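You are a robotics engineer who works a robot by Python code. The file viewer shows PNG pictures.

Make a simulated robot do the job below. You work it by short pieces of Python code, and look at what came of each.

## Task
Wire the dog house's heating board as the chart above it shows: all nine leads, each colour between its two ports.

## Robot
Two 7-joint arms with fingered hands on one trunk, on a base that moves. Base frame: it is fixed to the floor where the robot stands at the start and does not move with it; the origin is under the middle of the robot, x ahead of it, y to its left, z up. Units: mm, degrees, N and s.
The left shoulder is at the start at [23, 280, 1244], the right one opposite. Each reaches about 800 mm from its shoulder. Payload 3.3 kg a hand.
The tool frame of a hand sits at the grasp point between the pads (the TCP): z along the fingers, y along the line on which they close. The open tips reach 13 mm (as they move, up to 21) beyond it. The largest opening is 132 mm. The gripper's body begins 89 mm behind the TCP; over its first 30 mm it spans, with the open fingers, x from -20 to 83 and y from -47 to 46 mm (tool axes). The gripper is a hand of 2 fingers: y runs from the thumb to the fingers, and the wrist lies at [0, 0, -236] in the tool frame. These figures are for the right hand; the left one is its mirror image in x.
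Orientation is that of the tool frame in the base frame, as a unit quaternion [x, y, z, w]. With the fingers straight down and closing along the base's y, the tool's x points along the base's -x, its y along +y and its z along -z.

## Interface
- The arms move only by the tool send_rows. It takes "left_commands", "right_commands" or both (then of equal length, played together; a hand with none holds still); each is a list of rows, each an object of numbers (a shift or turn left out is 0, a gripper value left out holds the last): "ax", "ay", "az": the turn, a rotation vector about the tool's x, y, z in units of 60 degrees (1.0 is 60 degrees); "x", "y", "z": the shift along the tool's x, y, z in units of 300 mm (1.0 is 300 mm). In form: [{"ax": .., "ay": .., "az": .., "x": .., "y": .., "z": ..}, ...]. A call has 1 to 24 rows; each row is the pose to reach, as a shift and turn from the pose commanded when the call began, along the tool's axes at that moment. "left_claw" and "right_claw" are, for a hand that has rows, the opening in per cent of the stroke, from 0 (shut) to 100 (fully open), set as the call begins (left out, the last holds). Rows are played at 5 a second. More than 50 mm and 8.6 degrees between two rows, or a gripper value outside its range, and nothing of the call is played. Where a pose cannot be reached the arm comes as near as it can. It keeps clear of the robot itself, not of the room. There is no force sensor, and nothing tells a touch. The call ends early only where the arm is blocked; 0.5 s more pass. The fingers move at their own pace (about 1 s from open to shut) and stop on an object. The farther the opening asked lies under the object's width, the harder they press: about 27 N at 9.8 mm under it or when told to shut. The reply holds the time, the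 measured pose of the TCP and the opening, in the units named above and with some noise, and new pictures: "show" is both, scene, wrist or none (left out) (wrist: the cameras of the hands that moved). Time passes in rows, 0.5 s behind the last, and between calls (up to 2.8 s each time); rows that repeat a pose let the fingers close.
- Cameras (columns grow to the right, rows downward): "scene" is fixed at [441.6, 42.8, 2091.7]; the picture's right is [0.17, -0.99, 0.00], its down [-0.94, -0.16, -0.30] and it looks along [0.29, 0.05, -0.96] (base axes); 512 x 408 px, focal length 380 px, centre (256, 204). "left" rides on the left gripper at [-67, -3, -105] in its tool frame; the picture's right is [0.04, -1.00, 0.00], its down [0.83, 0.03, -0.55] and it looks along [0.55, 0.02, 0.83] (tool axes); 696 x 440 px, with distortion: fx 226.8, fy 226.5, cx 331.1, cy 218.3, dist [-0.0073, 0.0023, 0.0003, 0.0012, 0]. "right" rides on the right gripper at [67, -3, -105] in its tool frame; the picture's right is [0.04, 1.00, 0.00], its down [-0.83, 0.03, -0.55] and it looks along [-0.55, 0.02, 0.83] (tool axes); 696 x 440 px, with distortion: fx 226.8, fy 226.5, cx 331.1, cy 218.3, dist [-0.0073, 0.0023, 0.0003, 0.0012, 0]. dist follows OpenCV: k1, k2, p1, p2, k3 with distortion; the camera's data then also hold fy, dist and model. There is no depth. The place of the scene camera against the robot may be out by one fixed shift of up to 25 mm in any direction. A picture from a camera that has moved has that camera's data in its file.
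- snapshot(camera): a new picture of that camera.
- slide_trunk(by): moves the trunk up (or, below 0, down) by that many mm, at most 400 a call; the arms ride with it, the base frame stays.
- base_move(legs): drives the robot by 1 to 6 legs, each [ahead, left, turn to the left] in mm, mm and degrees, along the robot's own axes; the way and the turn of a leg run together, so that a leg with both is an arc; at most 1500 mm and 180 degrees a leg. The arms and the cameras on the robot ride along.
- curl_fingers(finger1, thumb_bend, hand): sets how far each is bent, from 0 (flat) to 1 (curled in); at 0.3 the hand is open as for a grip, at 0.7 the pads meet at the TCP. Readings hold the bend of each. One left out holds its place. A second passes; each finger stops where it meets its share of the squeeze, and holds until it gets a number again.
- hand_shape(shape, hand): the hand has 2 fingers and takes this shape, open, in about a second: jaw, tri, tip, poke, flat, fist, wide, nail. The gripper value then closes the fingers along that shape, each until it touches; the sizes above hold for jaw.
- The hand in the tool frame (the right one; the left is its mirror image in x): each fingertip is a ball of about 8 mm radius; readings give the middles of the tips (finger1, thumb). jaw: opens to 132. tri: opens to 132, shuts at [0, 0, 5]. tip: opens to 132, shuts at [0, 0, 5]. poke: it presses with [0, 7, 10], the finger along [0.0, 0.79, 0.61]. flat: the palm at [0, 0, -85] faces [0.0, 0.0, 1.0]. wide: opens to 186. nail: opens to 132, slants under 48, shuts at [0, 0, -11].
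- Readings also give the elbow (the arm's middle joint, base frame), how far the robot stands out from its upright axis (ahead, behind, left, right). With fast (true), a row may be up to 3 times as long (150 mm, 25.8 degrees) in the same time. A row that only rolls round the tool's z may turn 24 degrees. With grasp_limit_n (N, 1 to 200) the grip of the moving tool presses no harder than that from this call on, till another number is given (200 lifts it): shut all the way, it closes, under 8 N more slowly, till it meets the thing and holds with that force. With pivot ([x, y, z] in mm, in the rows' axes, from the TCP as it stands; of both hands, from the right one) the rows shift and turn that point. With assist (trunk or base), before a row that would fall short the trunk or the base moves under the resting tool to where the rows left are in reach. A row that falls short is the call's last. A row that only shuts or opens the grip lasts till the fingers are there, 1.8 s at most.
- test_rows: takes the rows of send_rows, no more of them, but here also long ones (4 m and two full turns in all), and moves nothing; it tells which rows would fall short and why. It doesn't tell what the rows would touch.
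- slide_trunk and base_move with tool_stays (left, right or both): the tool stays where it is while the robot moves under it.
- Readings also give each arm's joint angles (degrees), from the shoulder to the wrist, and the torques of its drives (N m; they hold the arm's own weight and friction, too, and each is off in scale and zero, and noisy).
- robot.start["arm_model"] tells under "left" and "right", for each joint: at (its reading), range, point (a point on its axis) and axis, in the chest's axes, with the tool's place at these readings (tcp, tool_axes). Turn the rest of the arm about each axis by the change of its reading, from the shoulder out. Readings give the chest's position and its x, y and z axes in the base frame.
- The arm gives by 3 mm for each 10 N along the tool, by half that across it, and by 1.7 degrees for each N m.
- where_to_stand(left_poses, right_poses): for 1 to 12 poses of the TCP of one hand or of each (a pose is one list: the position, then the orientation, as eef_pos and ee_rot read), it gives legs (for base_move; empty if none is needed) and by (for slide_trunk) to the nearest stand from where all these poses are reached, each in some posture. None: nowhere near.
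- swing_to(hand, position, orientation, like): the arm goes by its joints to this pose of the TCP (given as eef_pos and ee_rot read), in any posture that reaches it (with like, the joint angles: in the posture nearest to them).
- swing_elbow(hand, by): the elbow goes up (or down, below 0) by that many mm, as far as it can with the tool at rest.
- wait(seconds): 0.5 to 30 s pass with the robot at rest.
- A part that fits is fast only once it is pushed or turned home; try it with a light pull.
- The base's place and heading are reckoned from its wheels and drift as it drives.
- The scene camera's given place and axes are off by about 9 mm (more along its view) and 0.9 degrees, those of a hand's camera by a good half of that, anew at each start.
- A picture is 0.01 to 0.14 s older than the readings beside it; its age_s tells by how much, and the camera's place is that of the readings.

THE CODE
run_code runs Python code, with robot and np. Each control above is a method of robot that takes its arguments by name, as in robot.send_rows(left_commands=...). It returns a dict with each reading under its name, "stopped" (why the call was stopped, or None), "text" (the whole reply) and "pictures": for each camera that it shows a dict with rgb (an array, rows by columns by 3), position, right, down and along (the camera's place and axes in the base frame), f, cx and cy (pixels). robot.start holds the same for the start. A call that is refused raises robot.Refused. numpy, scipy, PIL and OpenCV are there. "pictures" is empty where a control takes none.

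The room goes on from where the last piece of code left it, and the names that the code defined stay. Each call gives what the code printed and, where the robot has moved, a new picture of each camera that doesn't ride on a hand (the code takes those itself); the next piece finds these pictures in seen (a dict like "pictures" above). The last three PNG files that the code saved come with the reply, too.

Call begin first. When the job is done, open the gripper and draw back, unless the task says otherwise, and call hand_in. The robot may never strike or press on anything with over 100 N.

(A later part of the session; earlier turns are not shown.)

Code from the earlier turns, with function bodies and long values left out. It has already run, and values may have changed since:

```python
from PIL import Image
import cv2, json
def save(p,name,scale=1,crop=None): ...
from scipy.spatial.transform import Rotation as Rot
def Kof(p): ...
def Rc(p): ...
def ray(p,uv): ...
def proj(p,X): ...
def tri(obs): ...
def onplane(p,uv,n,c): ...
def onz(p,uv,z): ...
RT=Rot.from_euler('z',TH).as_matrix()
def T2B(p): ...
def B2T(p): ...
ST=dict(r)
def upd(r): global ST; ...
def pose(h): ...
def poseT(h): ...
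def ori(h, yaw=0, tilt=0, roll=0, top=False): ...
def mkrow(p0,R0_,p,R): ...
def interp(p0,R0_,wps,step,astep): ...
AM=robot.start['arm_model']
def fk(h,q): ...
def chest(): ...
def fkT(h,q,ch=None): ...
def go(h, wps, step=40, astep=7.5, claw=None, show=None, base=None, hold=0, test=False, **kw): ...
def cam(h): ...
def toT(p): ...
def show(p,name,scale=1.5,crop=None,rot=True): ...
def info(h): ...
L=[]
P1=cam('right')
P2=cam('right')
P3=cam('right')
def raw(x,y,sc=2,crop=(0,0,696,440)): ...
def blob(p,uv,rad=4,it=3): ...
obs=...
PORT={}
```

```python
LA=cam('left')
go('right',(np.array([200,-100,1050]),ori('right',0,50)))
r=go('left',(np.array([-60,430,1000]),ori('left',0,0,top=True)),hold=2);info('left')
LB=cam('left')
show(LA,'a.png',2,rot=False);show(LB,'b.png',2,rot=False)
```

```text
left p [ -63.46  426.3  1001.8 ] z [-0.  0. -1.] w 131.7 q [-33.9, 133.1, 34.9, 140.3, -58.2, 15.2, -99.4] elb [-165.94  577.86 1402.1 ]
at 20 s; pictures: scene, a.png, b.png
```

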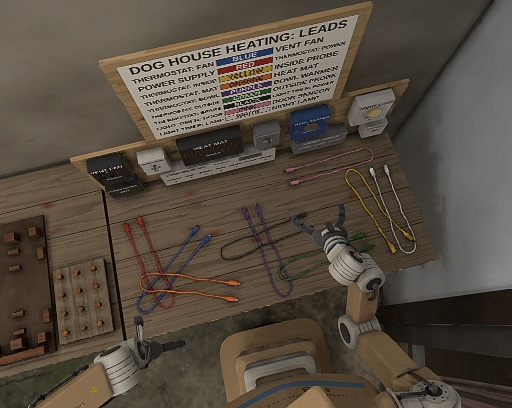

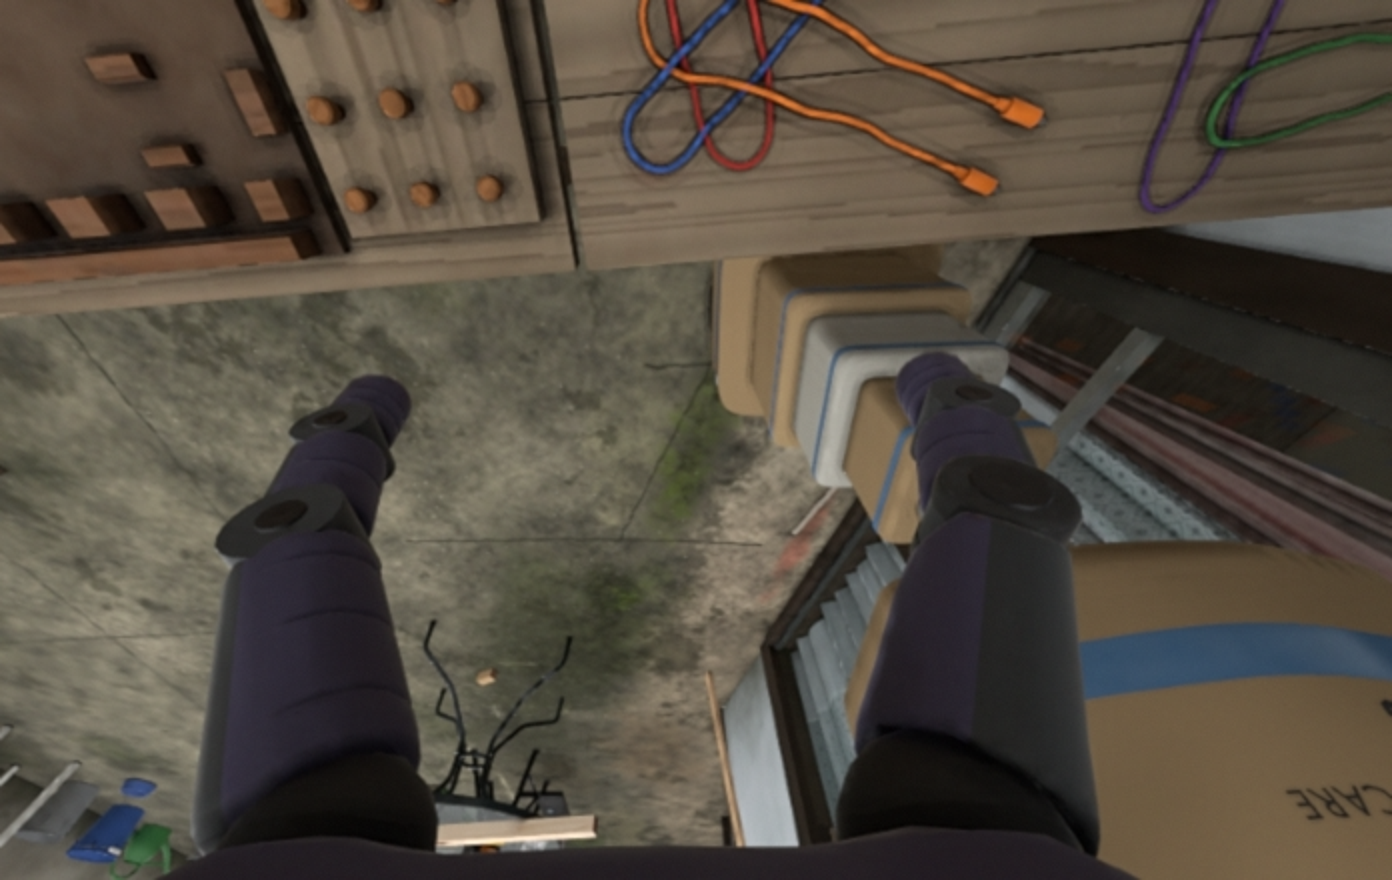

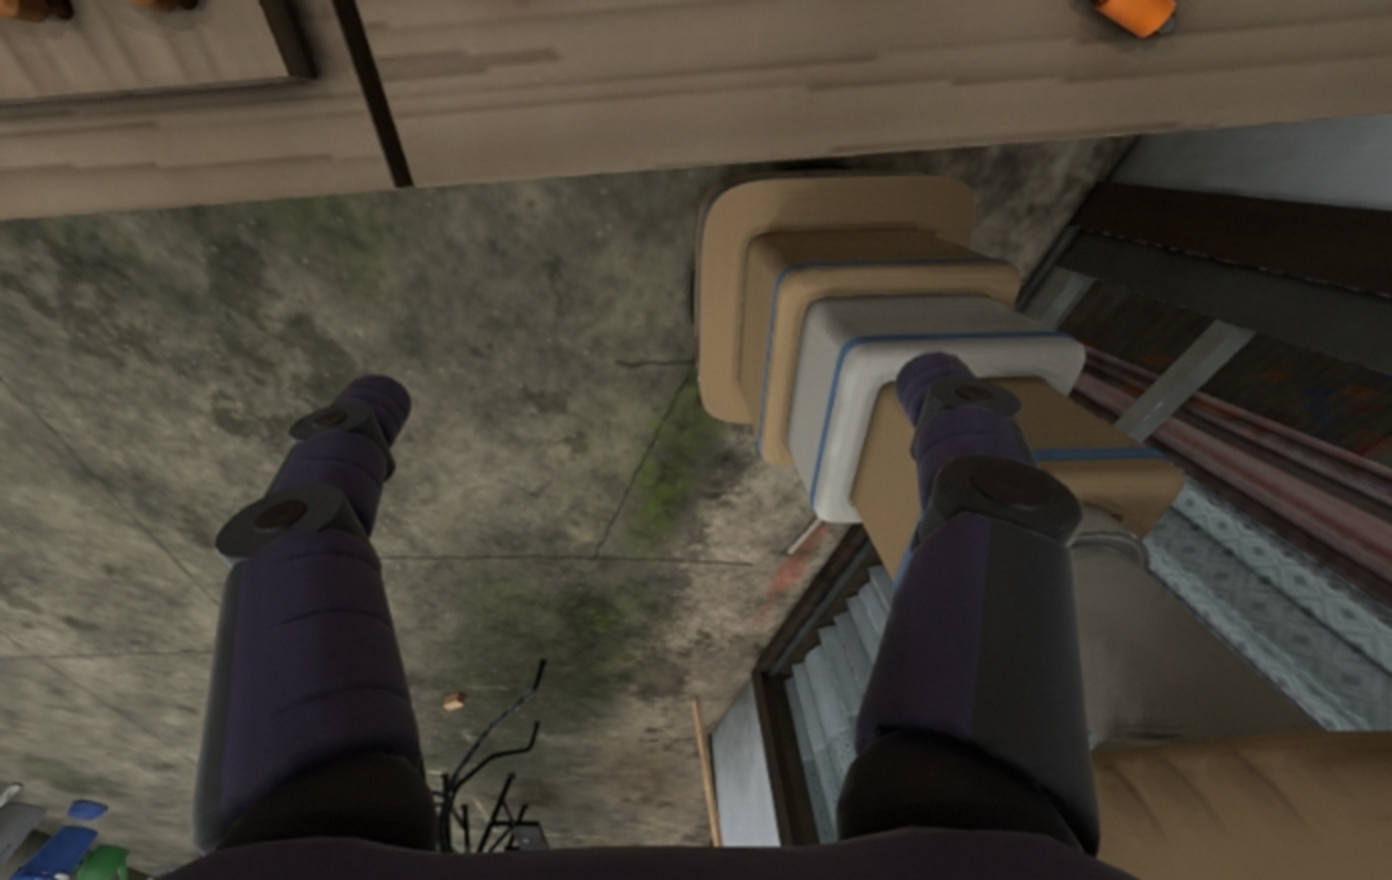

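```python
for k,(a,b) in {'edge':((578,267),(404,187)),'st1':((788,294),(781,272)),'st2':((836,351),(845,343)),'st3R':((1058,432),(1178,462)),'st2R':((1005,350),(1083,346)),'chestFL':((880,590),(1095,745)),'orange':((995,186),(1165,22))}.items():
    print(k,tri([(LA,np.array(a)/2),(LB,np.array(b)/2)]))
print(B2T([*ST['robot x, y, heading'][:2],0]))
for a in [(1100,740),(1390,733)]: print(ray(LB,np.array(a)/2))
for a in [(1075,545),(1300,560)]: print(ray(LA,np.array(a)/2))
```

```text
edge (array([-15.63, 572.94, 808.74]), [0.43858668578154986, 0.7646517740153583])
st1 (array([-195.77,  235.2 ,  333.04]), [0.3569231379744121, 0.4469286614825407])
st2 (array([-168.32,  256.58,  699.44]), [0.8116612727209126, 1.1672502652300056])
st3R (array([-234.46,   15.09,  815.44]), [0.11059424938752334, 0.16904975207920594])
st2R (array([-181.  ,   23.88,  695.05]), [1.0263022334607639, 1.4722545491533034])
chestFL (array([-156.46,  329.45, 1066.79]), [21.23910261337346, 54.38434498356427])
orange (array([ 37.94, 190.57, 826.65]), [1.5409693398301803, 2.960482194589632])
[-332.64   95.35    0.  ]
(array([   2.52,  421.46, 1108.2 ]), array([-0.75, -0.6 , -0.3 ]))
(array([   2.52,  421.46, 1108.2 ]), array([-0.58, -0.78, -0.24]))
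(array([  90.24,  482.53, 1279.7 ]), array([-0.58, -0.63, -0.51]))
(array([  90.24,  482.53, 1279.7 ]), array([-0.49, -0.78, -0.39]))
at 20 s; pictures: none, as the robot has not moved
```

```python
r=upd(robot.base_move(legs=[[120,-70,0.5]]))
print(B2T([*ST['robot x, y, heading'][:2],0]),ST['robot x, y, heading'],chest())
info('left');info('right')
from scipy.optimize import least_squares
def ik(h,p,R,q0,ch=None,w=0.02,elb=None):
    ch=ch or chest();rg=np.array(AM[h]['range'])
    mid=rg.mean(1);half=(rg[:,1]-rg[:,0])/2
    def f(q):
        pp,RR,pts=fkT(h,q,ch)
        e=np.r_[pp-p,Rot.from_matrix(RR.T@R).as_rotvec(degrees=True)*4,w*(q-q0),3*((q-mid)/half)**4]
        return e
    s=least_squares(f,np.clip(q0,rg[:,0]+.1,rg[:,1]-.1),bounds=(rg[:,0],rg[:,1]),max_nfev=60)
    pp,RR,pts=fkT(h,s.x,ch)
    return s.x,np.linalg.norm(pp-p)+np.degrees(Rot.from_matrix(RR.T@R).magnitude()),pts,np.min(np.minimum(s.x-rg[:,0],rg[:,1]-s.x))
for dz in (0,-100):
  c,C=chest();ch=(c+[0,0,dz],C)
  for h,p in [('right',[455,-434,858]),('right',[455,-170,980]),('right',[455,-26,858]),('right',[455,-30,980]),('left',[455,82,858]),('left',[455,150,980]),('left',[455,482,858])]:
    for tilt in (50,60):
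        q,e,pts,m=ik(h,np.array(p),ori(h,0,tilt,top=True),np.array([50,30,-20 ,60,0,0,-90.]),ch)
        print(dz,h,p,tilt,q.round(0),round(e,1),pts[3].round(0),round(m))
```

```text
[-209.13   28.68    0.  ] [334.1, -94.6, 23.1] (array([-203.5 ,   28.38, 1241.5 ]), array([[ 1.  , -0.  ,  0.02],
       [ 0.  ,  1.  ,  0.  ],
       [-0.02, -0.  ,  1.  ]]))
left p [  55.57  358.26 1002.  ] z [-0. -0. -1.] w 131.7 q [-33.8, 132.9, 34.9, 140.5, -58.1, 15.1, -99.4] elb [ -51.15  508.23 1402.6 ]
right p [ 324.68 -167.18 1050.6 ] z [ 0.77  0.01 -0.64] w 131.9 q [32.0, -10.2, 2.8, 115.6, -54.3, -99.9, -42.8] elb [ -11.65 -203.7  1013.8 ]
0 right [455, -434, 858] 50 [  75.   36. -121.   39.   -4.    2. -155.] 0.0 [  50. -404. 1159.] 17
0 right [455, -434, 858] 60 [  69.   38. -121.   42.   11.   -5. -157.] 0.0 [  35. -413. 1137.] 15
0 right [455, -170, 980] 50 [  90.   20. -103.   69.  -41.  -33. -140.] 0.0 [  96. -328. 1230.] 32
0 right [455, -170, 980] 60 [  88.   23. -110.   78.  -26.  -44. -142.] 0.0 [  91. -344. 1219.] 30
0 right [455, -26, 858] 50 [  66.  -17.  -89.   14.  -17.  -30. -172.] 3.5 [  59. -141. 1130.] 0
0 right [455, -26, 858] 60 [  65.  -15. -112.   22.  -11.  -34. -153.] 0.4 [  56. -153. 1114.] 8
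0 right [455, -30, 980] 50 [  87.   -6.  -98.   44.  -46.  -34. -140.] 0.1 [  98. -193. 1217.] 17
0 right [455, -30, 980] 60 [  85.   -2. -104.   56.  -35.  -46. -138.] 0.0 [ 101. -216. 1203.] 21
0 left [455, 82, 858] 50 [  66.  -17.  -89.   14.  -17.  -29. -172.] 3.5 [  58.  195. 1130.] 0
0 left [455, 82, 858] 60 [  65.  -15. -112.   22.  -11.  -33. -152.] 0.4 [  56.  208. 1114.] 8
0 left [455, 150, 980] 50 [  89.    7. -101.   59.  -45.  -34. -137.] 0.0 [ 104.  315. 1226.] 30
0 left [455, 150, 980] 60 [  87.   10. -107.   69.  -32.  -46. -137.] 0.0 [ 102.  333. 1213.] 33
0 left [455, 482, 858] 50 [  75.   35. -121.   39.   -4.    2. -155.] 0.0 [  50.  454. 1159.] 17
0 left [455, 482, 858] 60 [  69.   37. -121.   42.   11.   -5. -156.] 0.0 [  35.  463. 1137.] 16
-100 right [455, -434, 858] 50 [  91.   46. -117.   59.  -19.   -4. -159.] 0.0 [  34. -445. 1129.] 13
-100 right [455, -434, 858] 60 [  86.   50. -118.   66.   -3.  -12. -162.] 0.0 [  17. -461. 1110.] 10
-100 right [455, -170, 980] 50 [ 101.   20.  -97.   71.  -56.  -28. -135.] 0.0 [  93. -328. 1187.] 28
-100 right [455, -170, 980] 60 [  96.   26.  -97.   82.  -46.  -42. -138.] 0.0 [  87. -354. 1164.] 34
-100 right [455, -26, 858] 50 [  84.   -8. -100.   40.  -42.  -34. -142.] 0.1 [  95. -185. 1103.] 15
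-100 right [455, -26, 858] 60 [  82.   -4. -106.   52.  -31.  -45. -139.] 0.0 [  97. -207. 1089.] 19
-100 right [455, -30, 980] 50 [  98.   -6.  -93.   45.  -59.  -30. -136.] 0.1 [  97. -192. 1178.] 17
-100 right [455, -30, 980] 60 [  94.   -0.  -94.   60.  -52.  -45. -133.] 0.0 [ 104. -223. 1158.] 23
-100 left [455, 82, 858] 50 [  84.   -8. -100.   40.  -42.  -33. -142.] 0.1 [  94.  240. 1103.] 15
-100 left [455, 82, 858] 60 [  82.   -4. -107.   53.  -31.  -45. -139.] 0.0 [  96.  262. 1090.] 19
-100 left [455, 150, 980] 50 [ 100.    7.  -97.   61.  -58.  -29. -132.] 0.0 [ 101.  314. 1187.] 26
-100 left [455, 150, 980] 60 [  96.   12.  -96.   73.  -50.  -44. -133.] 0.0 [ 101.  341. 1164.] 34
-100 left [455, 482, 858] 50 [  91.   45. -117.   59.  -19.   -4. -159.] 0.0 [  35.  496. 1129.] 13
-100 left [455, 482, 858] 60 [  86.   49. -118.   66.   -3.  -12. -162.] 0.0 [  18.  512. 1110.] 10
at 22 s; pictures: scene
```

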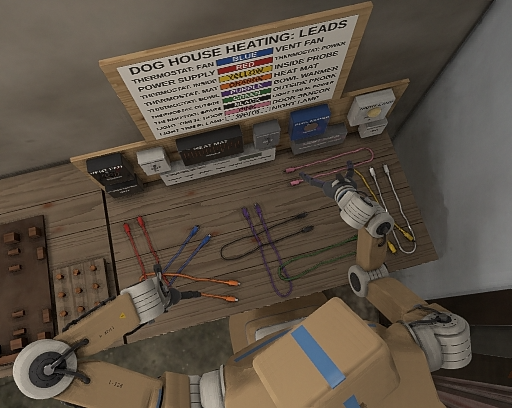

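```python
def swing(h,p,R,like=None):
    kw={} if like is None else dict(like=[float(x) for x in like])
    r=upd(robot.swing_to(hand=h,position=[float(x) for x in T2B(p)],orientation=[float(x) for x in Rot.from_matrix(RT@R).as_quat()],**kw));info(h);return r
QN=np.array([90,35,-110,85,-25,-30,-145.])
go('right',(np.array([270,-200,1120]),None))
go('left',(np.array([100,358,1100]),None))
for h,p in(('right',[280,-220,1130]),('left',[280,270,1130])):
    q,e,pts,m=ik(h,np.array(p),ori(h,0,55,top=True),QN,w=0.1);print(q,e,pts[3],m)
    swing(h,np.array(p),ori(h,0,55,top=True),q)
r=upd(robot.slide_trunk(by=-90));print(chest());info('left');info('right')
show(cam('left'),'a.png',2,rot=False);show(cam('right'),'b.png',2,rot=False)
```

```text
[ 130.51   35.76 -117.35  131.84  -69.84  -33.07  -86.85] 0.6747680809404892 [  15.17 -403.7  1392.4 ] 12.164226741379338
right p [ 279.63 -219.4  1130.8 ] z [ 0.82  0.   -0.58] w 132.0 q [128.9, 37.0, -114.0, 133.2, -73.0, -33.2, -85.8] elb [  17.42 -408.36 1385.6 ]
[ 129.83   35.52 -116.91  131.29  -69.58  -33.31  -87.36] 0.6672244134829687 [  14.46  453.88 1392.19] 12.710531838356644
left p [ 279.44  269.68 1129.5 ] z [ 0.82 -0.   -0.57] w 131.7 q [131.7, 33.6, -118.9, 132.7, -69.4, -33.5, -84.2] elb [  16.42  445.23 1401.3 ]
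(array([-198.1,   26. , 1153.4]), array([[ 1.  , -0.  ,  0.04],
       [ 0.  ,  1.  ,  0.  ],
       [-0.04,  0.  ,  1.  ]]))
left p [ 280.16  270.36 1040.8 ] z [ 0.82 -0.   -0.57] w 131.7 q [121.5, 37.5, -101.7, 133.7, -84.1, -33.7, -83.7] elb [  35.3   459.96 1273.1 ]
right p [ 279.22 -220.64 1042.  ] z [ 0.82  0.   -0.58] w 132.0 q [122.0, 38.9, -101.9, 134.5, -83.9, -33.6, -84.0] elb [  34.28 -416.75 1270.6 ]
at 36 s; pictures: scene, a.png, b.png
```

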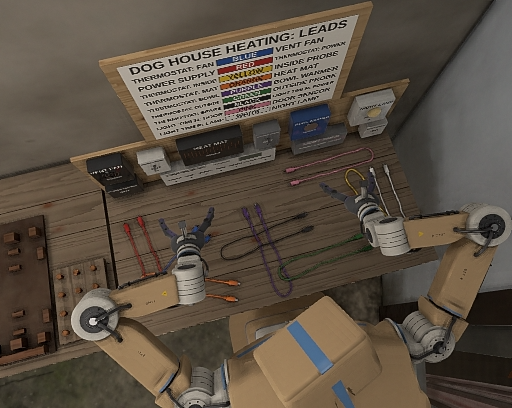

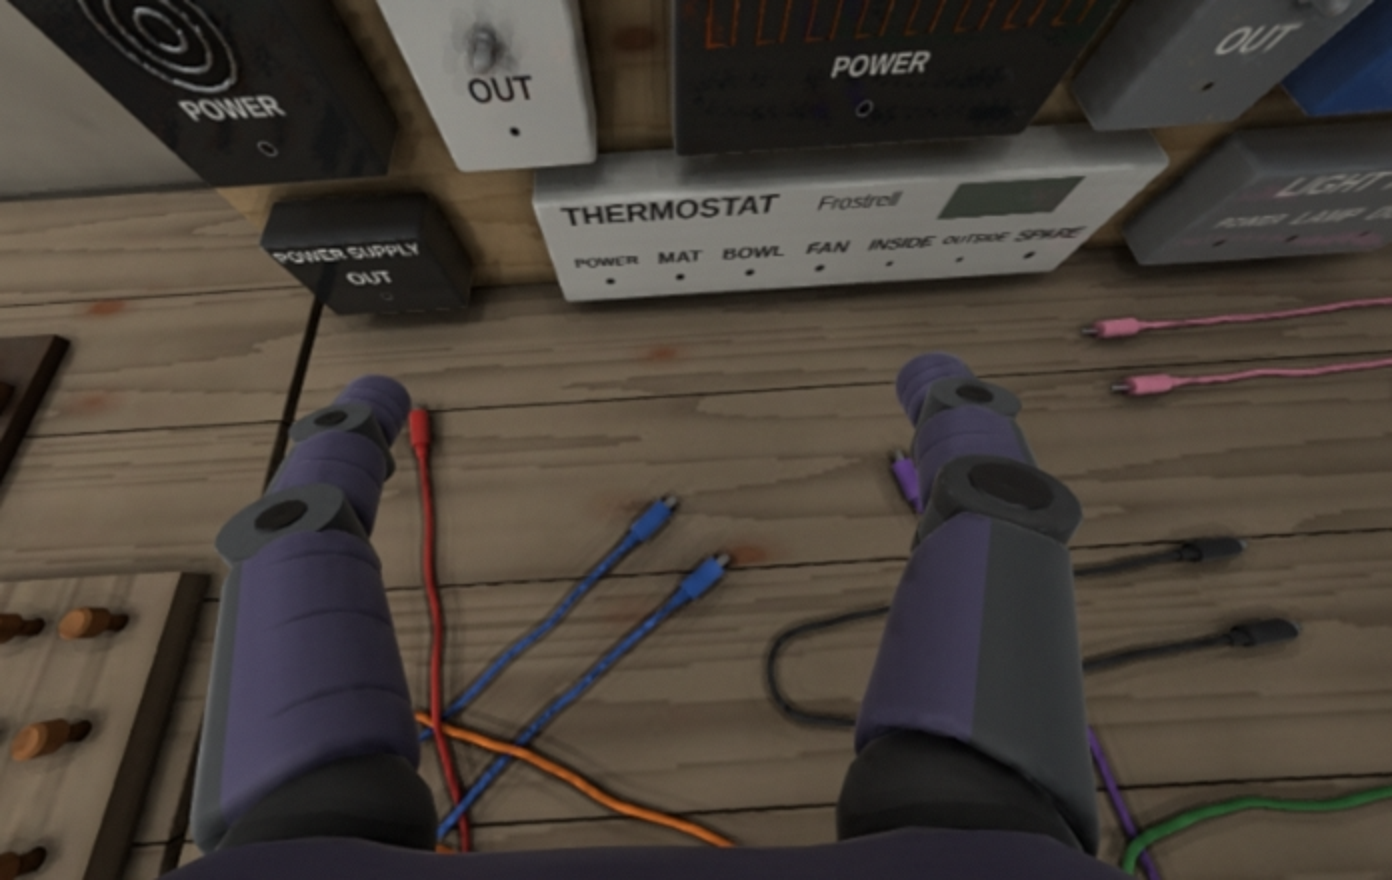

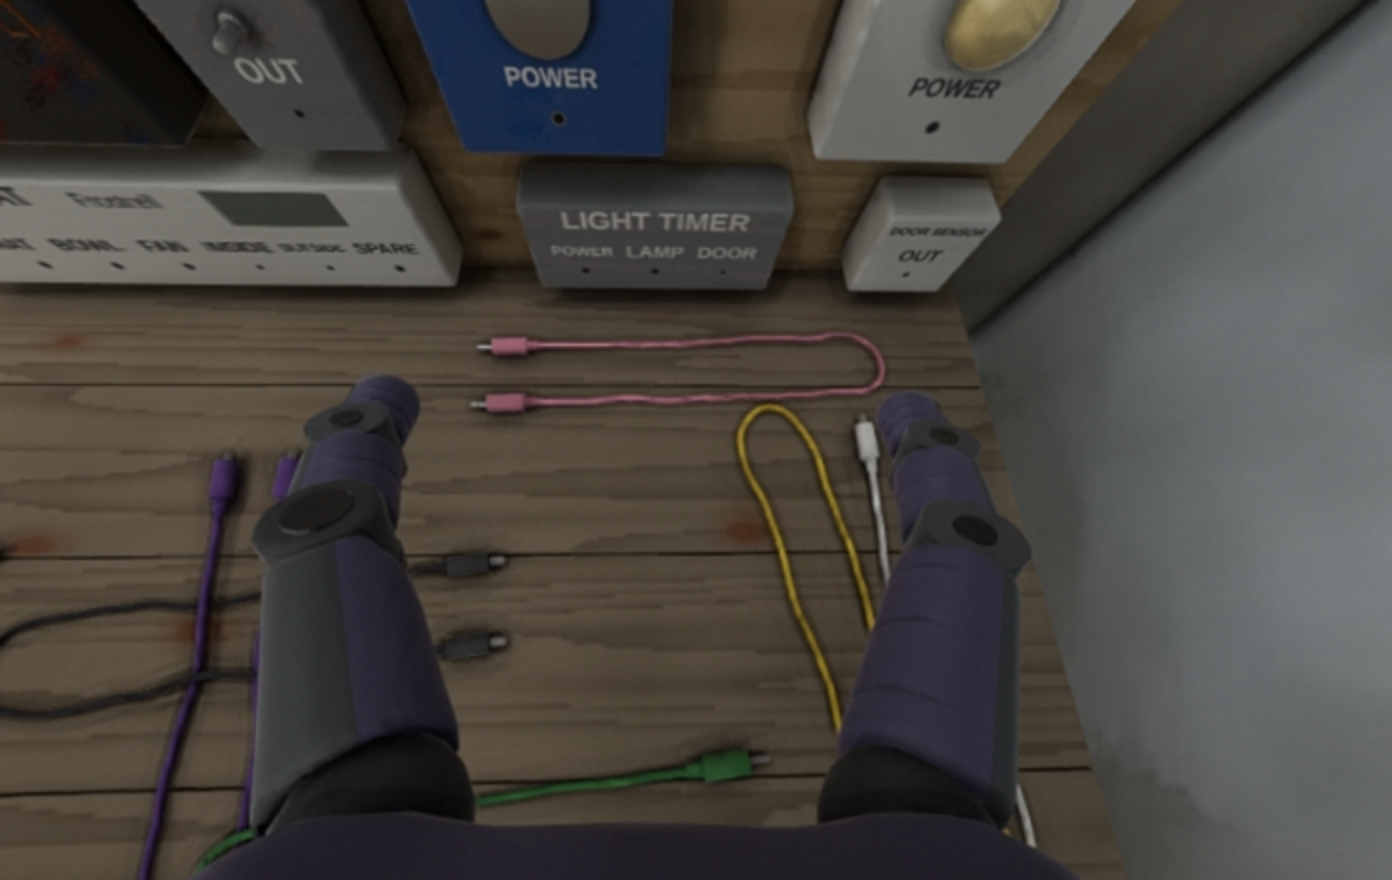

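```python
CAL={'left':[],'right':[]}
def rec(h):
    p=cam(h);p['tool']=poseT(h);p['h']=h;return p
for h in CAL: CAL[h].append(rec(h))
views=[([370,0,930],0,55,0),([380,-40,920],0,75,0),([360,-120,930],-25,65,0),([370,-150,940],-20,60,25),([370,-60,940],25,60,-20),([380,60,990],0,70,0),([380,150,920],0,60,-15),([360,-40,1000],0,45,0),([330,0,950],10,80,20)]
for h,sg,v0 in(('left',1,260),('right',-1,-205)):
    for p,yaw,tilt,roll in views:
        P=np.array([p[0],v0+sg*p[1],p[2]]);R=ori(h,sg*yaw,tilt,sg*roll,top=True)
        r=go(h,(P,R),hold=3);info(h);CAL[h].append(rec(h))
        if r.get('stopped'):break
    go(h,(np.array([330,v0+sg*40,980]),ori(h,0,55,top=True)))
def sheet(ps,name,cols=3,sc=0.75):
    ims=[cv2.resize(p['rgb'] if isinstance(p,dict) else p,None,fx=sc,fy=sc,interpolation=cv2.INTER_CUBIC if sc>1 else cv2.INTER_AREA) for p in ps]
    while len(ims)%cols: ims.append(np.zeros_like(ims[0]))
    Image.fromarray(np.vstack([np.hstack(ims[i:i+cols]) for i in range(0,len(ims),cols)])).save(name)
sheet(CAL['left'][1:],'a.png');sheet(CAL['right'][1:],'b.png')
```

```text
left p [370.77 258.3  929.5 ] z [ 0.82  0.   -0.57] w 131.7 q [104.4, 34.2, -113.4, 107.5, -49.4, -47.1, -117.0] elb [  69.1   448.25 1190.3 ]
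left p [379.71 220.48 919.8 ] z [ 0.97  0.   -0.26] w 131.7 q [102.8, 21.4, -137.9, 106.6, -8.4, -73.6, -128.3] elb [  95.87  397.62 1180.  ]
left p [359.81 142.18 930.6 ] z [ 0.82 -0.38 -0.42] w 131.7 q [110.5, 25.3, -140.2, 109.3, 5.3, -44.3, -147.9] elb [  82.46  414.21 1216.2 ]
left p [370.6  108.24 940.  ] z [ 0.88 -0.1  -0.46] w 131.7 q [107.3, 5.8, -121.4, 98.9, -51.3, -52.2, -126.2] elb [ 101.93  312.41 1215.7 ]
left p [370.66 198.69 940.8 ] z [ 0.86  0.21 -0.47] w 131.7 q [100.0, 5.4, -113.2, 92.5, -83.3, -53.9, -49.0] elb [ 107.86  310.79 1194.2 ]
left p [377.98 323.72 993.3 ] z [ 0.94  0.   -0.34] w 131.7 q [118.4, 42.8, -142.7, 115.3, -6.5, -55.7, -138.8] elb [  26.86  492.79 1243.9 ]
left p [381.74 407.51 914.3 ] z [ 0.87 -0.14 -0.48] w 131.7 q [102.9, 62.3, -129.5, 101.1, -1.1, -24.7, -149.0] elb [ -28.33  559.17 1168.6 ]
left p [ 356.4   218.46 1001.4 ] z [ 0.7   0.01 -0.71] w 131.7 q [119.3, 23.1, -111.6, 101.5, -65.0, -21.4, -103.2] elb [  71.25  396.58 1273.1 ]
left p [338.88 255.22 959.8 ] z [ 0.93  0.2  -0.29] w 131.7 q [113.7, -7.6, -145.8, 112.0, -85.8, -53.7, -45.9] elb [  90.9   251.85 1244.7 ]
right p [ 370.96 -205.73  930.5 ] z [ 0.82 -0.   -0.57] w 132.0 q [102.5, 34.7, -112.2, 107.1, -49.5, -48.2, -118.1] elb [  71.51 -396.82 1191.4 ]
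right p [ 379.2  -166.02  920.5 ] z [ 0.96 -0.01 -0.26] w 132.0 q [101.0, 20.9, -138.7, 105.5, -5.6, -74.7, -130.3] elb [  97.27 -339.42 1183.9 ]
right p [360.43 -83.17 928.6 ] z [ 0.82  0.38 -0.42] w 132.0 q [108.6, 23.5, -141.6, 107.7, 7.3, -45.4, -148.2] elb [  90.7  -351.19 1216.9 ]
right p [370.54 -56.29 938.9 ] z [ 0.89  0.11 -0.45] w 132.0 q [104.8, 7.0, -121.4, 98.5, -49.0, -54.3, -128.5] elb [ 106.16 -265.37 1215.7 ]
right p [ 368.84 -145.5   943.8 ] z [ 0.86 -0.21 -0.47] w 132.0 q [100.9, 6.4, -111.6, 94.2, -86.0, -53.6, -48.0] elb [ 107.26 -261.72 1188.  ]
right p [ 379.7  -264.94  986.9 ] z [ 0.94 -0.01 -0.35] w 132.0 q [118.9, 42.9, -139.6, 115.9, -12.7, -56.1, -135.3] elb [  32.78 -436.07 1234.6 ]
STOPPED: stopped in row 5 (right hand): the arm was blocked; the commanded pose is now the measured one
right p [ 381.37 -350.25  922.5 ] z [ 0.87  0.13 -0.48] w 132.0 q [106.9, 63.0, -131.3, 103.6, -2.9, -26.2, -148.5] elb [ -28.69 -502.55 1168.8 ]
at 69 s; pictures: scene, a.png, b.png
```

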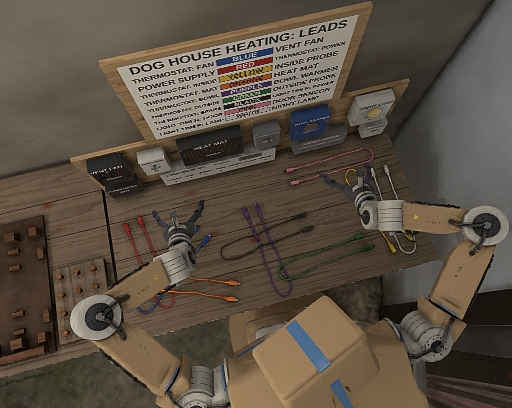

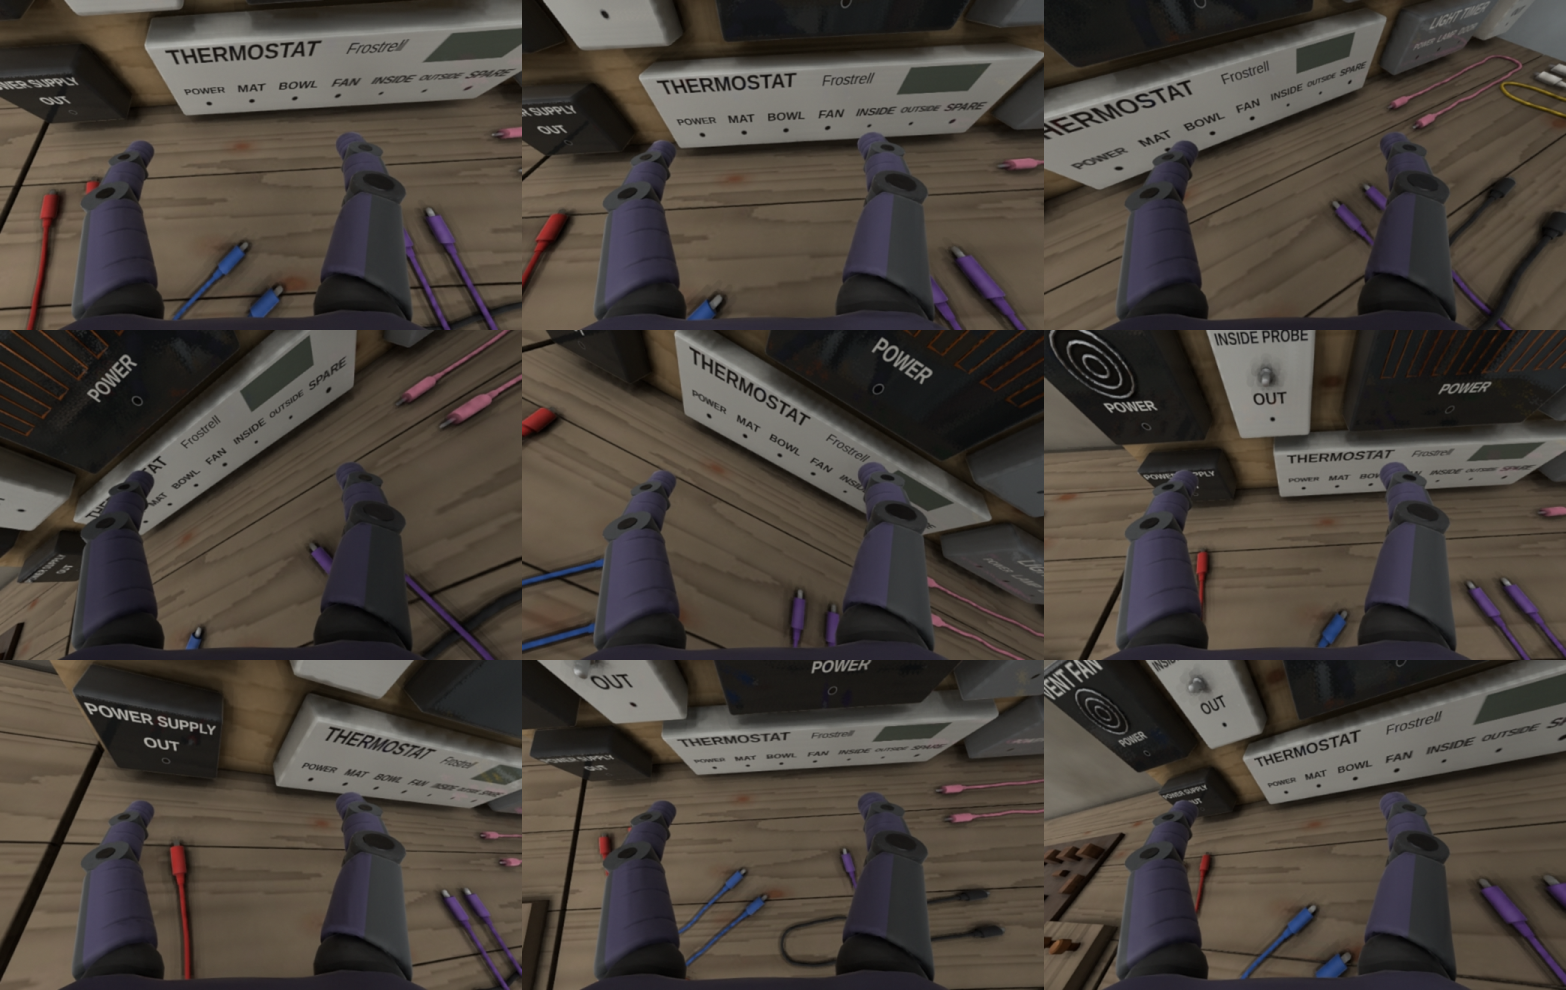

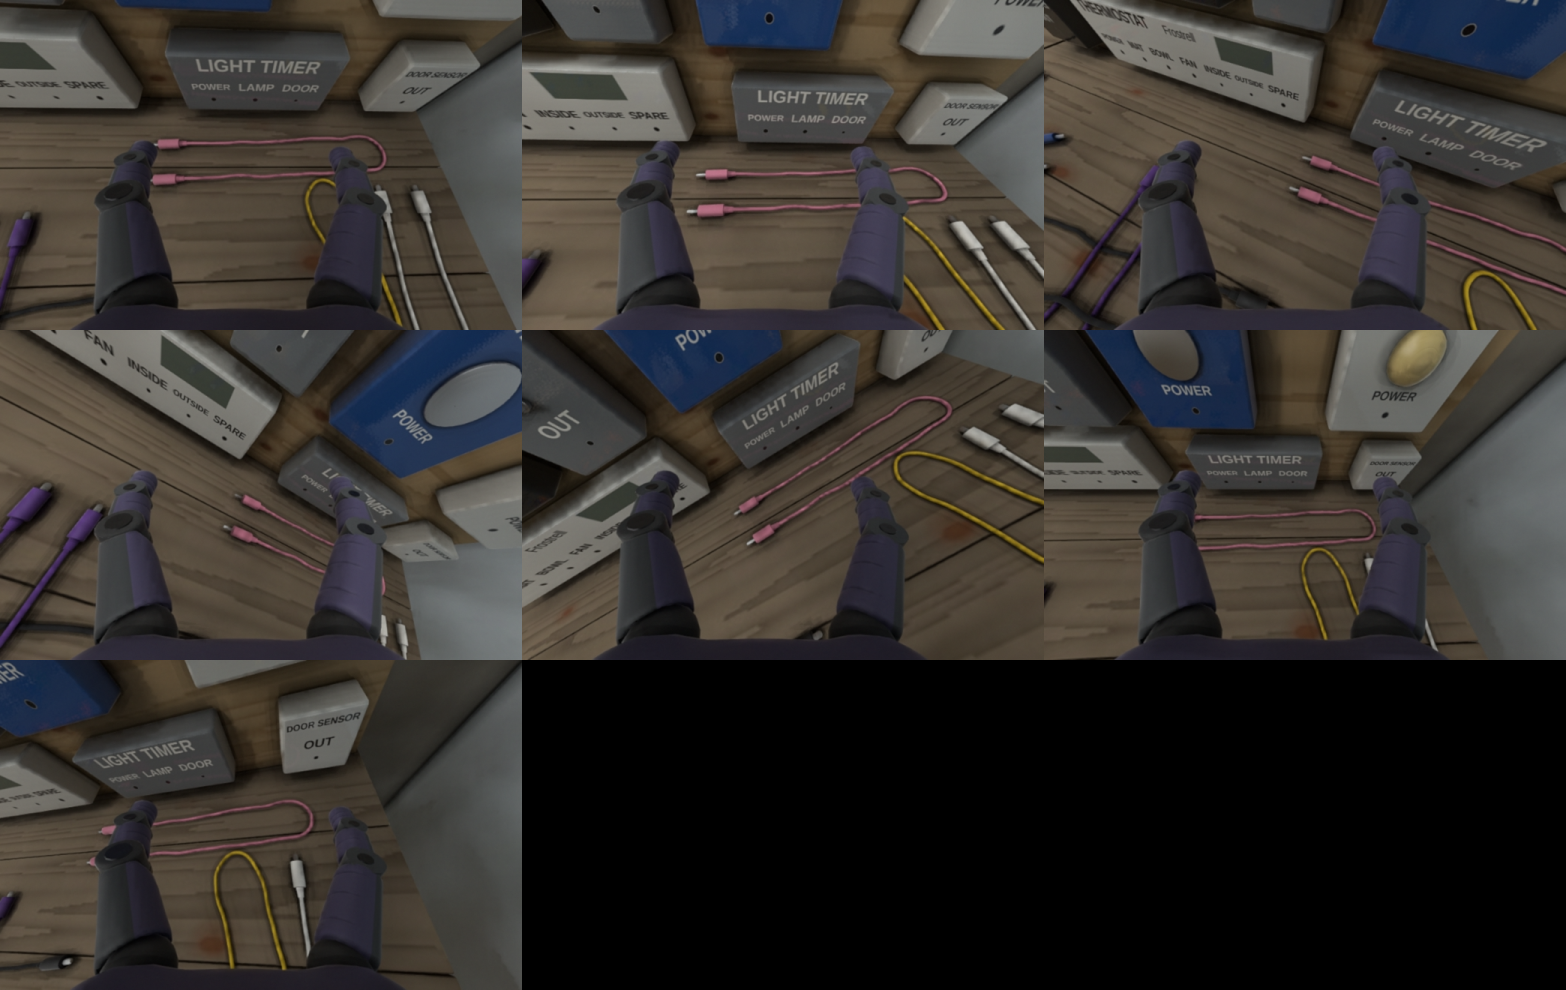

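```python
def mark(p,pts,sc=2,crop=None,col=(0,255,0),img=None):
    crop=crop or (0,0,p['rgb'].shape[1],p['rgb'].shape[0])
    im=img if img is not None else cv2.resize(p['rgb'][crop[1]:crop[3],crop[0]:crop[2]],None,fx=sc,fy=sc,interpolation=cv2.INTER_CUBIC).copy()
    for uv in pts:
        if np.all(np.abs(uv)<2000): cv2.circle(im,(int(round(((uv[0]-crop[0]+.5)*sc-.5)*16)),int(round(((uv[1]-crop[1]+.5)*sc-.5)*16))),int(2*16),col,1,cv2.LINE_AA,4)
    return im
sheet([mark(p,proj(p,np.array(list(PORT.values()))),1) for p in (CAL['left'][0],CAL['left'][2],CAL['right'][0],CAL['right'][2])],'a.png',2,1.3)
p=CAL['right'][0];print(p['tool'][1].T@(p['position']-p['tool'][0]),p['tool'][1].T@Rc(p))
p=CAL['left'][0];print(p['tool'][1].T@(p['position']-p['tool'][0]),p['tool'][1].T@Rc(p))
save(seen['scene'],'b.png',5,(380,130,512,408))
```

```text
[  65.73   -3.06 -104.28] [[ 0.04 -0.83 -0.55]
 [ 1.    0.03  0.02]
 [-0.   -0.55  0.83]]
[ -67.65   -4.67 -106.35] [[ 0.04  0.83  0.55]
 [-1.    0.03  0.02]
 [-0.   -0.55  0.83]]
at 69 s; pictures: a.png, b.png
```

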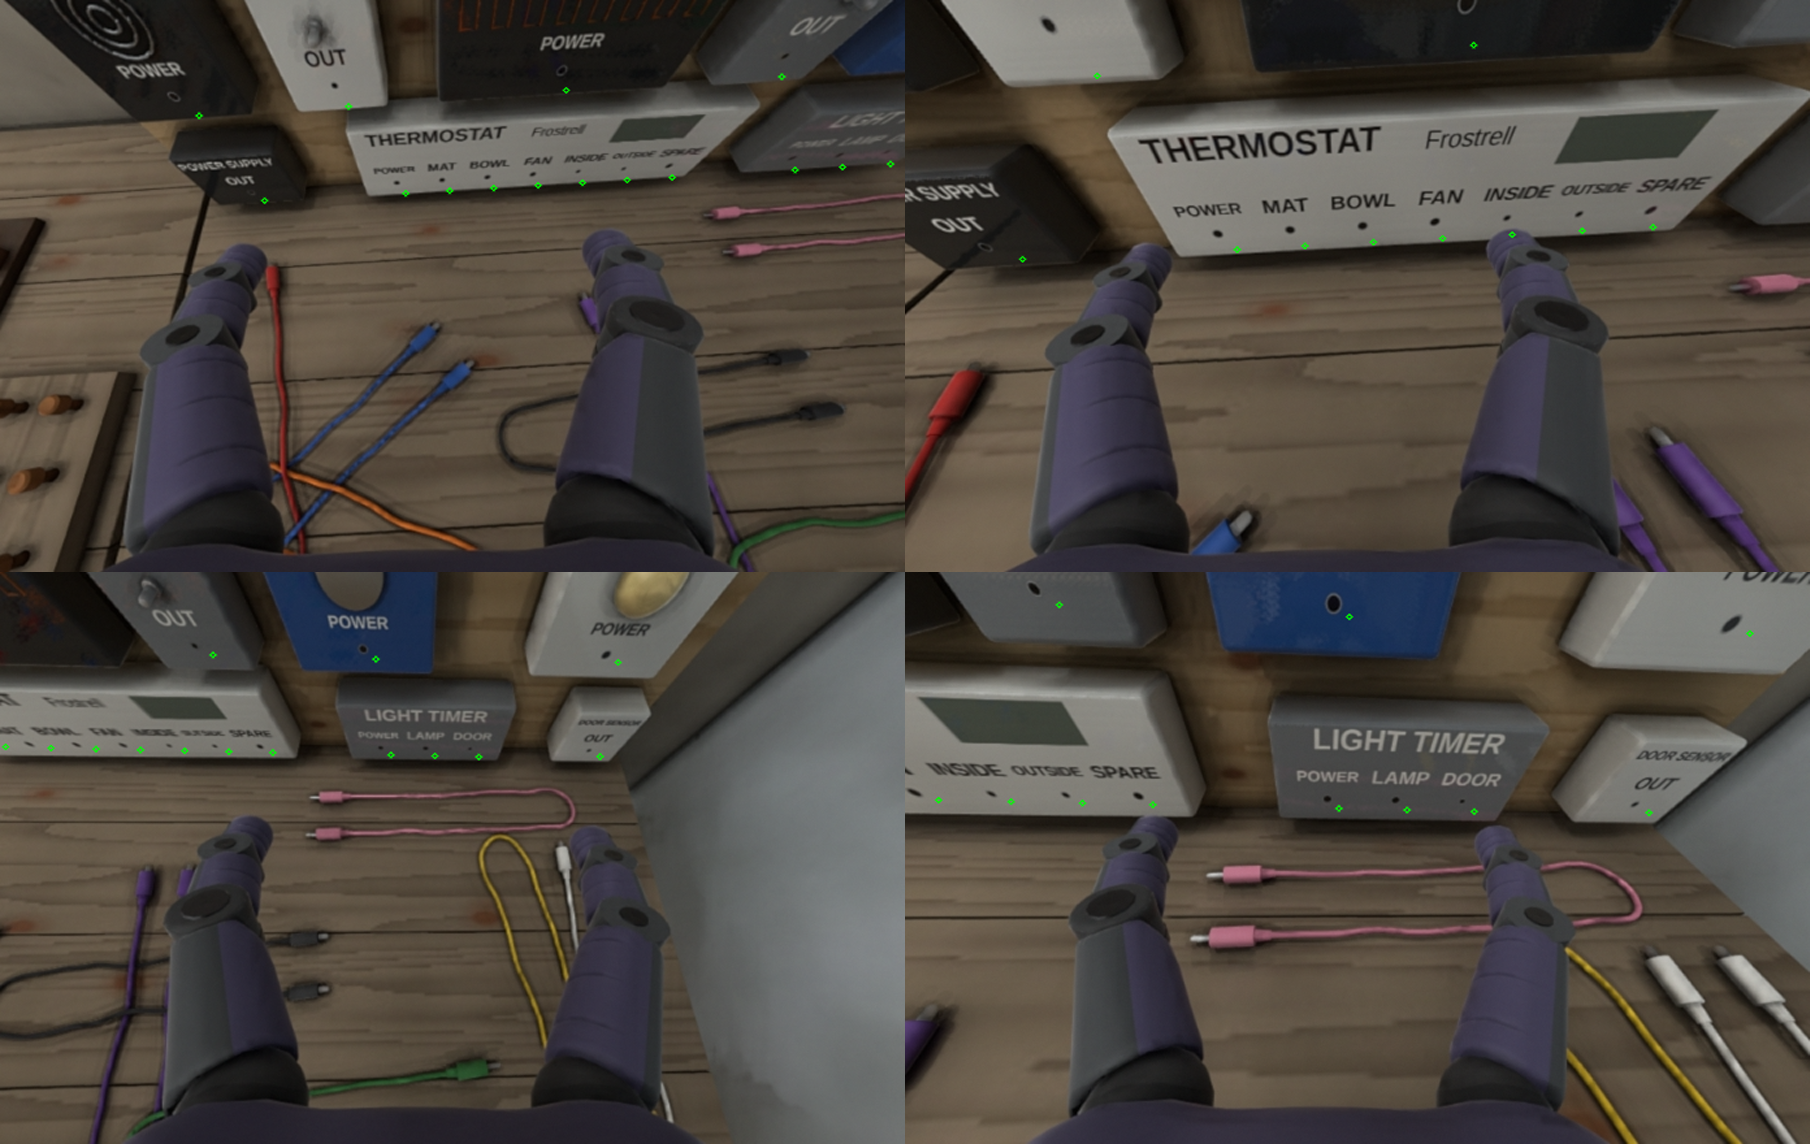

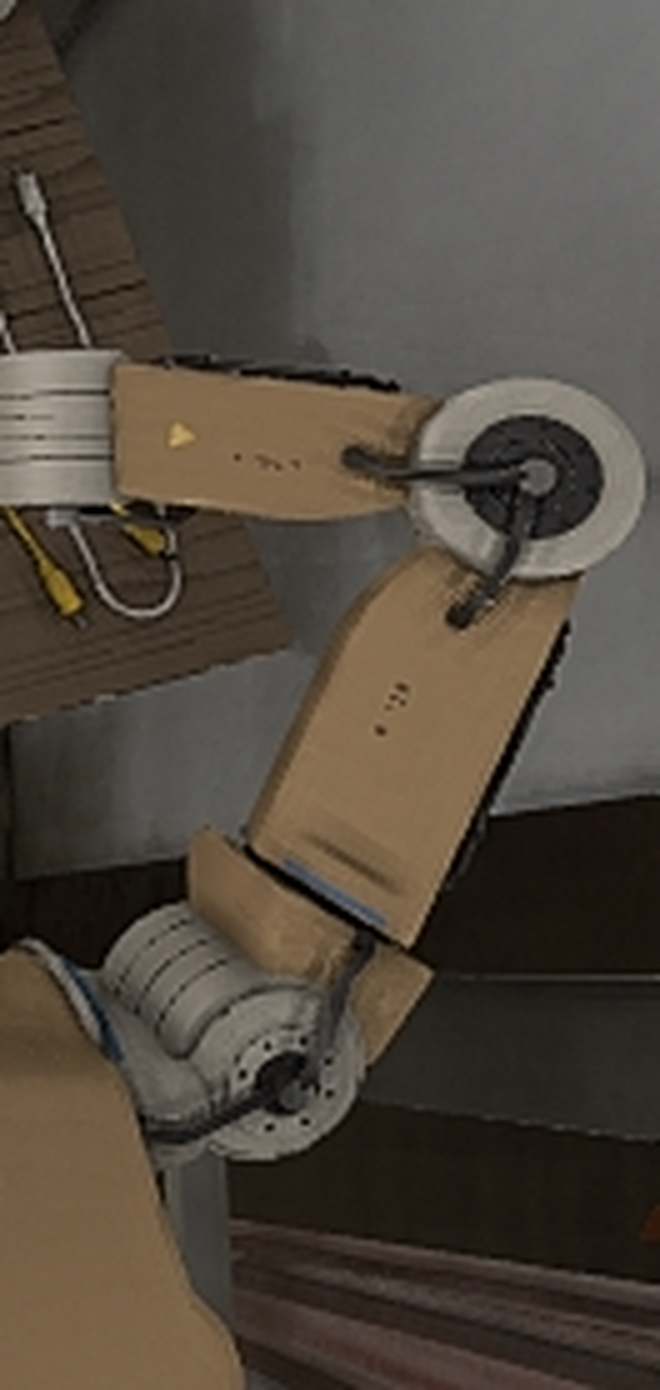

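```python
lab=[(CAL['left'][0],0,0,dict(fan=(174,97),inprobe=(334,85),mat=(561,70),outprobe=(785,56),psu=(251,192),tpower=(397,183),tmat=(442,180),tbowl=(487,177),tfan=(533,174),tin=(578,171),tout=(623,168),tspare=(669,165),lpower=(793,158))),
(CAL['left'][2],905,0,dict(inprobe=(1048,24),psu=(986,247),tpower=(1217,233),tmat=(1290,229),tbowl=(1362,225),tfan=(1435,221),tin=(1506,217),tout=(1579,214),tspare=(1651,210))),
(CAL['right'][0],0,572,dict(outprobe=(195,645),bowl=(363,649),lamp=(606,655),tspare=(260,746),tout=(214,746),lpower=(380,748),llamp=(425,748),ldoor=(470,748),door=(589,750))),
(CAL['right'][2],905,572,dict(outprobe=(1034,588),bowl=(1333,603),lamp=(1731,624),tin=(991,794),tout=(1065,795),tspare=(1138,796),lpower=(1327,799),llamp=(1395,800),ldoor=(1462,801),door=(1635,804)))]
OBS=[(p,k,(np.array([x-ox,y-oy])+.5)/1.3-.5) for p,ox,oy,d in lab for k,(x,y) in d.items()]
NAMES=list(PORT);UP=['fan','inprobe','mat','outprobe','bowl','lamp']
CORR={'left':np.zeros(6),'right':np.zeros(6)}
def fix(p,c=None):
    c=CORR[p['h']] if c is None else c
    q=dict(p);R=Rc(p);q['position']=p['position']+R@c[:3];R=R@Rot.from_rotvec(c[3:6],degrees=True).as_matrix()
    q['right'],q['down'],q['along']=R.T;return q
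def pj(p,X):
    X=np.atleast_2d(X);c=(X-p['position'])@np.array([p['right'],p['down'],p['along']]).T
    x=c[:,0]/c[:,2];y=c[:,1]/c[:,2];k1,k2,p1,p2,_=p.get('dist',np.zeros(5));r2=x*x+y*y;s=1+k1*r2+k2*r2*r2
    return np.c_[p['f']*(x*s+2*p1*x*y+p2*(r2+2*x*x))+p['cx'],p.get('fy',p['f'])*(y*s+p1*(r2+2*y*y)+2*p2*x*y)+p['cy']].squeeze()
def bundle(OBS,wplane=1.0,verbose=True):
    views=list({id(o[0]):o[0] for o in OBS}.values())
    grp=[(v,[NAMES.index(o[1]) for o in OBS if o[0] is v],np.array([o[2] for o in OBS if o[0] is v])) for v in views]
    P0=np.array([PORT[k] for k in NAMES]);up=np.array([k in UP for k in NAMES])
    def res(x,split=False):
        c={'left':x[:6],'right':x[6:12]};P=x[16:].reshape(-1,3);u0,sl,zl,zu=x[12:16]
        e=[(pj(fix(v,c[v['h']]),P[i])-uv).ravel() for v,i,uv in grp]
        if split:return e
        return np.concatenate(e+[x[:12]/np.array([5,5,5,.5,.5,.5]*2)*0.3,wplane*(P[:,0]-u0-sl*P[:,1]),wplane*(P[:,2]-np.where(up,zu,zl)),0.002*(P[:,1]-P0[:,1])])
    x0=np.r_[CORR['left'],CORR['right'],477,0,860,980,P0.ravel()]
    s=least_squares(res,x0,loss='soft_l1',f_scale=0.5,x_scale='jac');x=s.x
    CORR['left']=x[:6];CORR['right']=x[6:12]
    for k,P in zip(NAMES,x[16:].reshape(-1,3)):PORT[k]=P
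    if verbose:
        print(CORR,x[12:16],np.degrees(x[13]))
        for (v,i,uv),e in zip(grp,res(x,True)):print(v['h'],len(i),'mean',e.reshape(-1,2).mean(0),'sd',e.reshape(-1,2).std(0))
    return x
x=bundle(OBS)
sheet([mark(p,pj(fix(p),np.array(list(PORT.values()))),1) for p in CAL['left'][1:]],'a.png',3,0.9)
sheet([mark(p,pj(fix(p),np.array(list(PORT.values()))),1) for p in CAL['right'][1:]],'b.png',3,0.9)
```

```text
{'left': array([ 4.36,  1.43,  8.86, -0.02,  0.33,  0.09]), 'right': array([-2.9 , -4.79, -1.61, -0.69,  0.58,  0.63])} [480.34  -0.02 869.47 988.25] -1.4297469809267749
left 13 mean [0.02 0.02] sd [0.16 0.23]
left 9 mean [-0.02 -0.01] sd [0.14 0.21]
right 9 mean [0.07 0.01] sd [0.14 0.23]
right 10 mean [-0.03 -0.02] sd [0.06 0.09]
at 69 s; pictures: a.png, b.png
```

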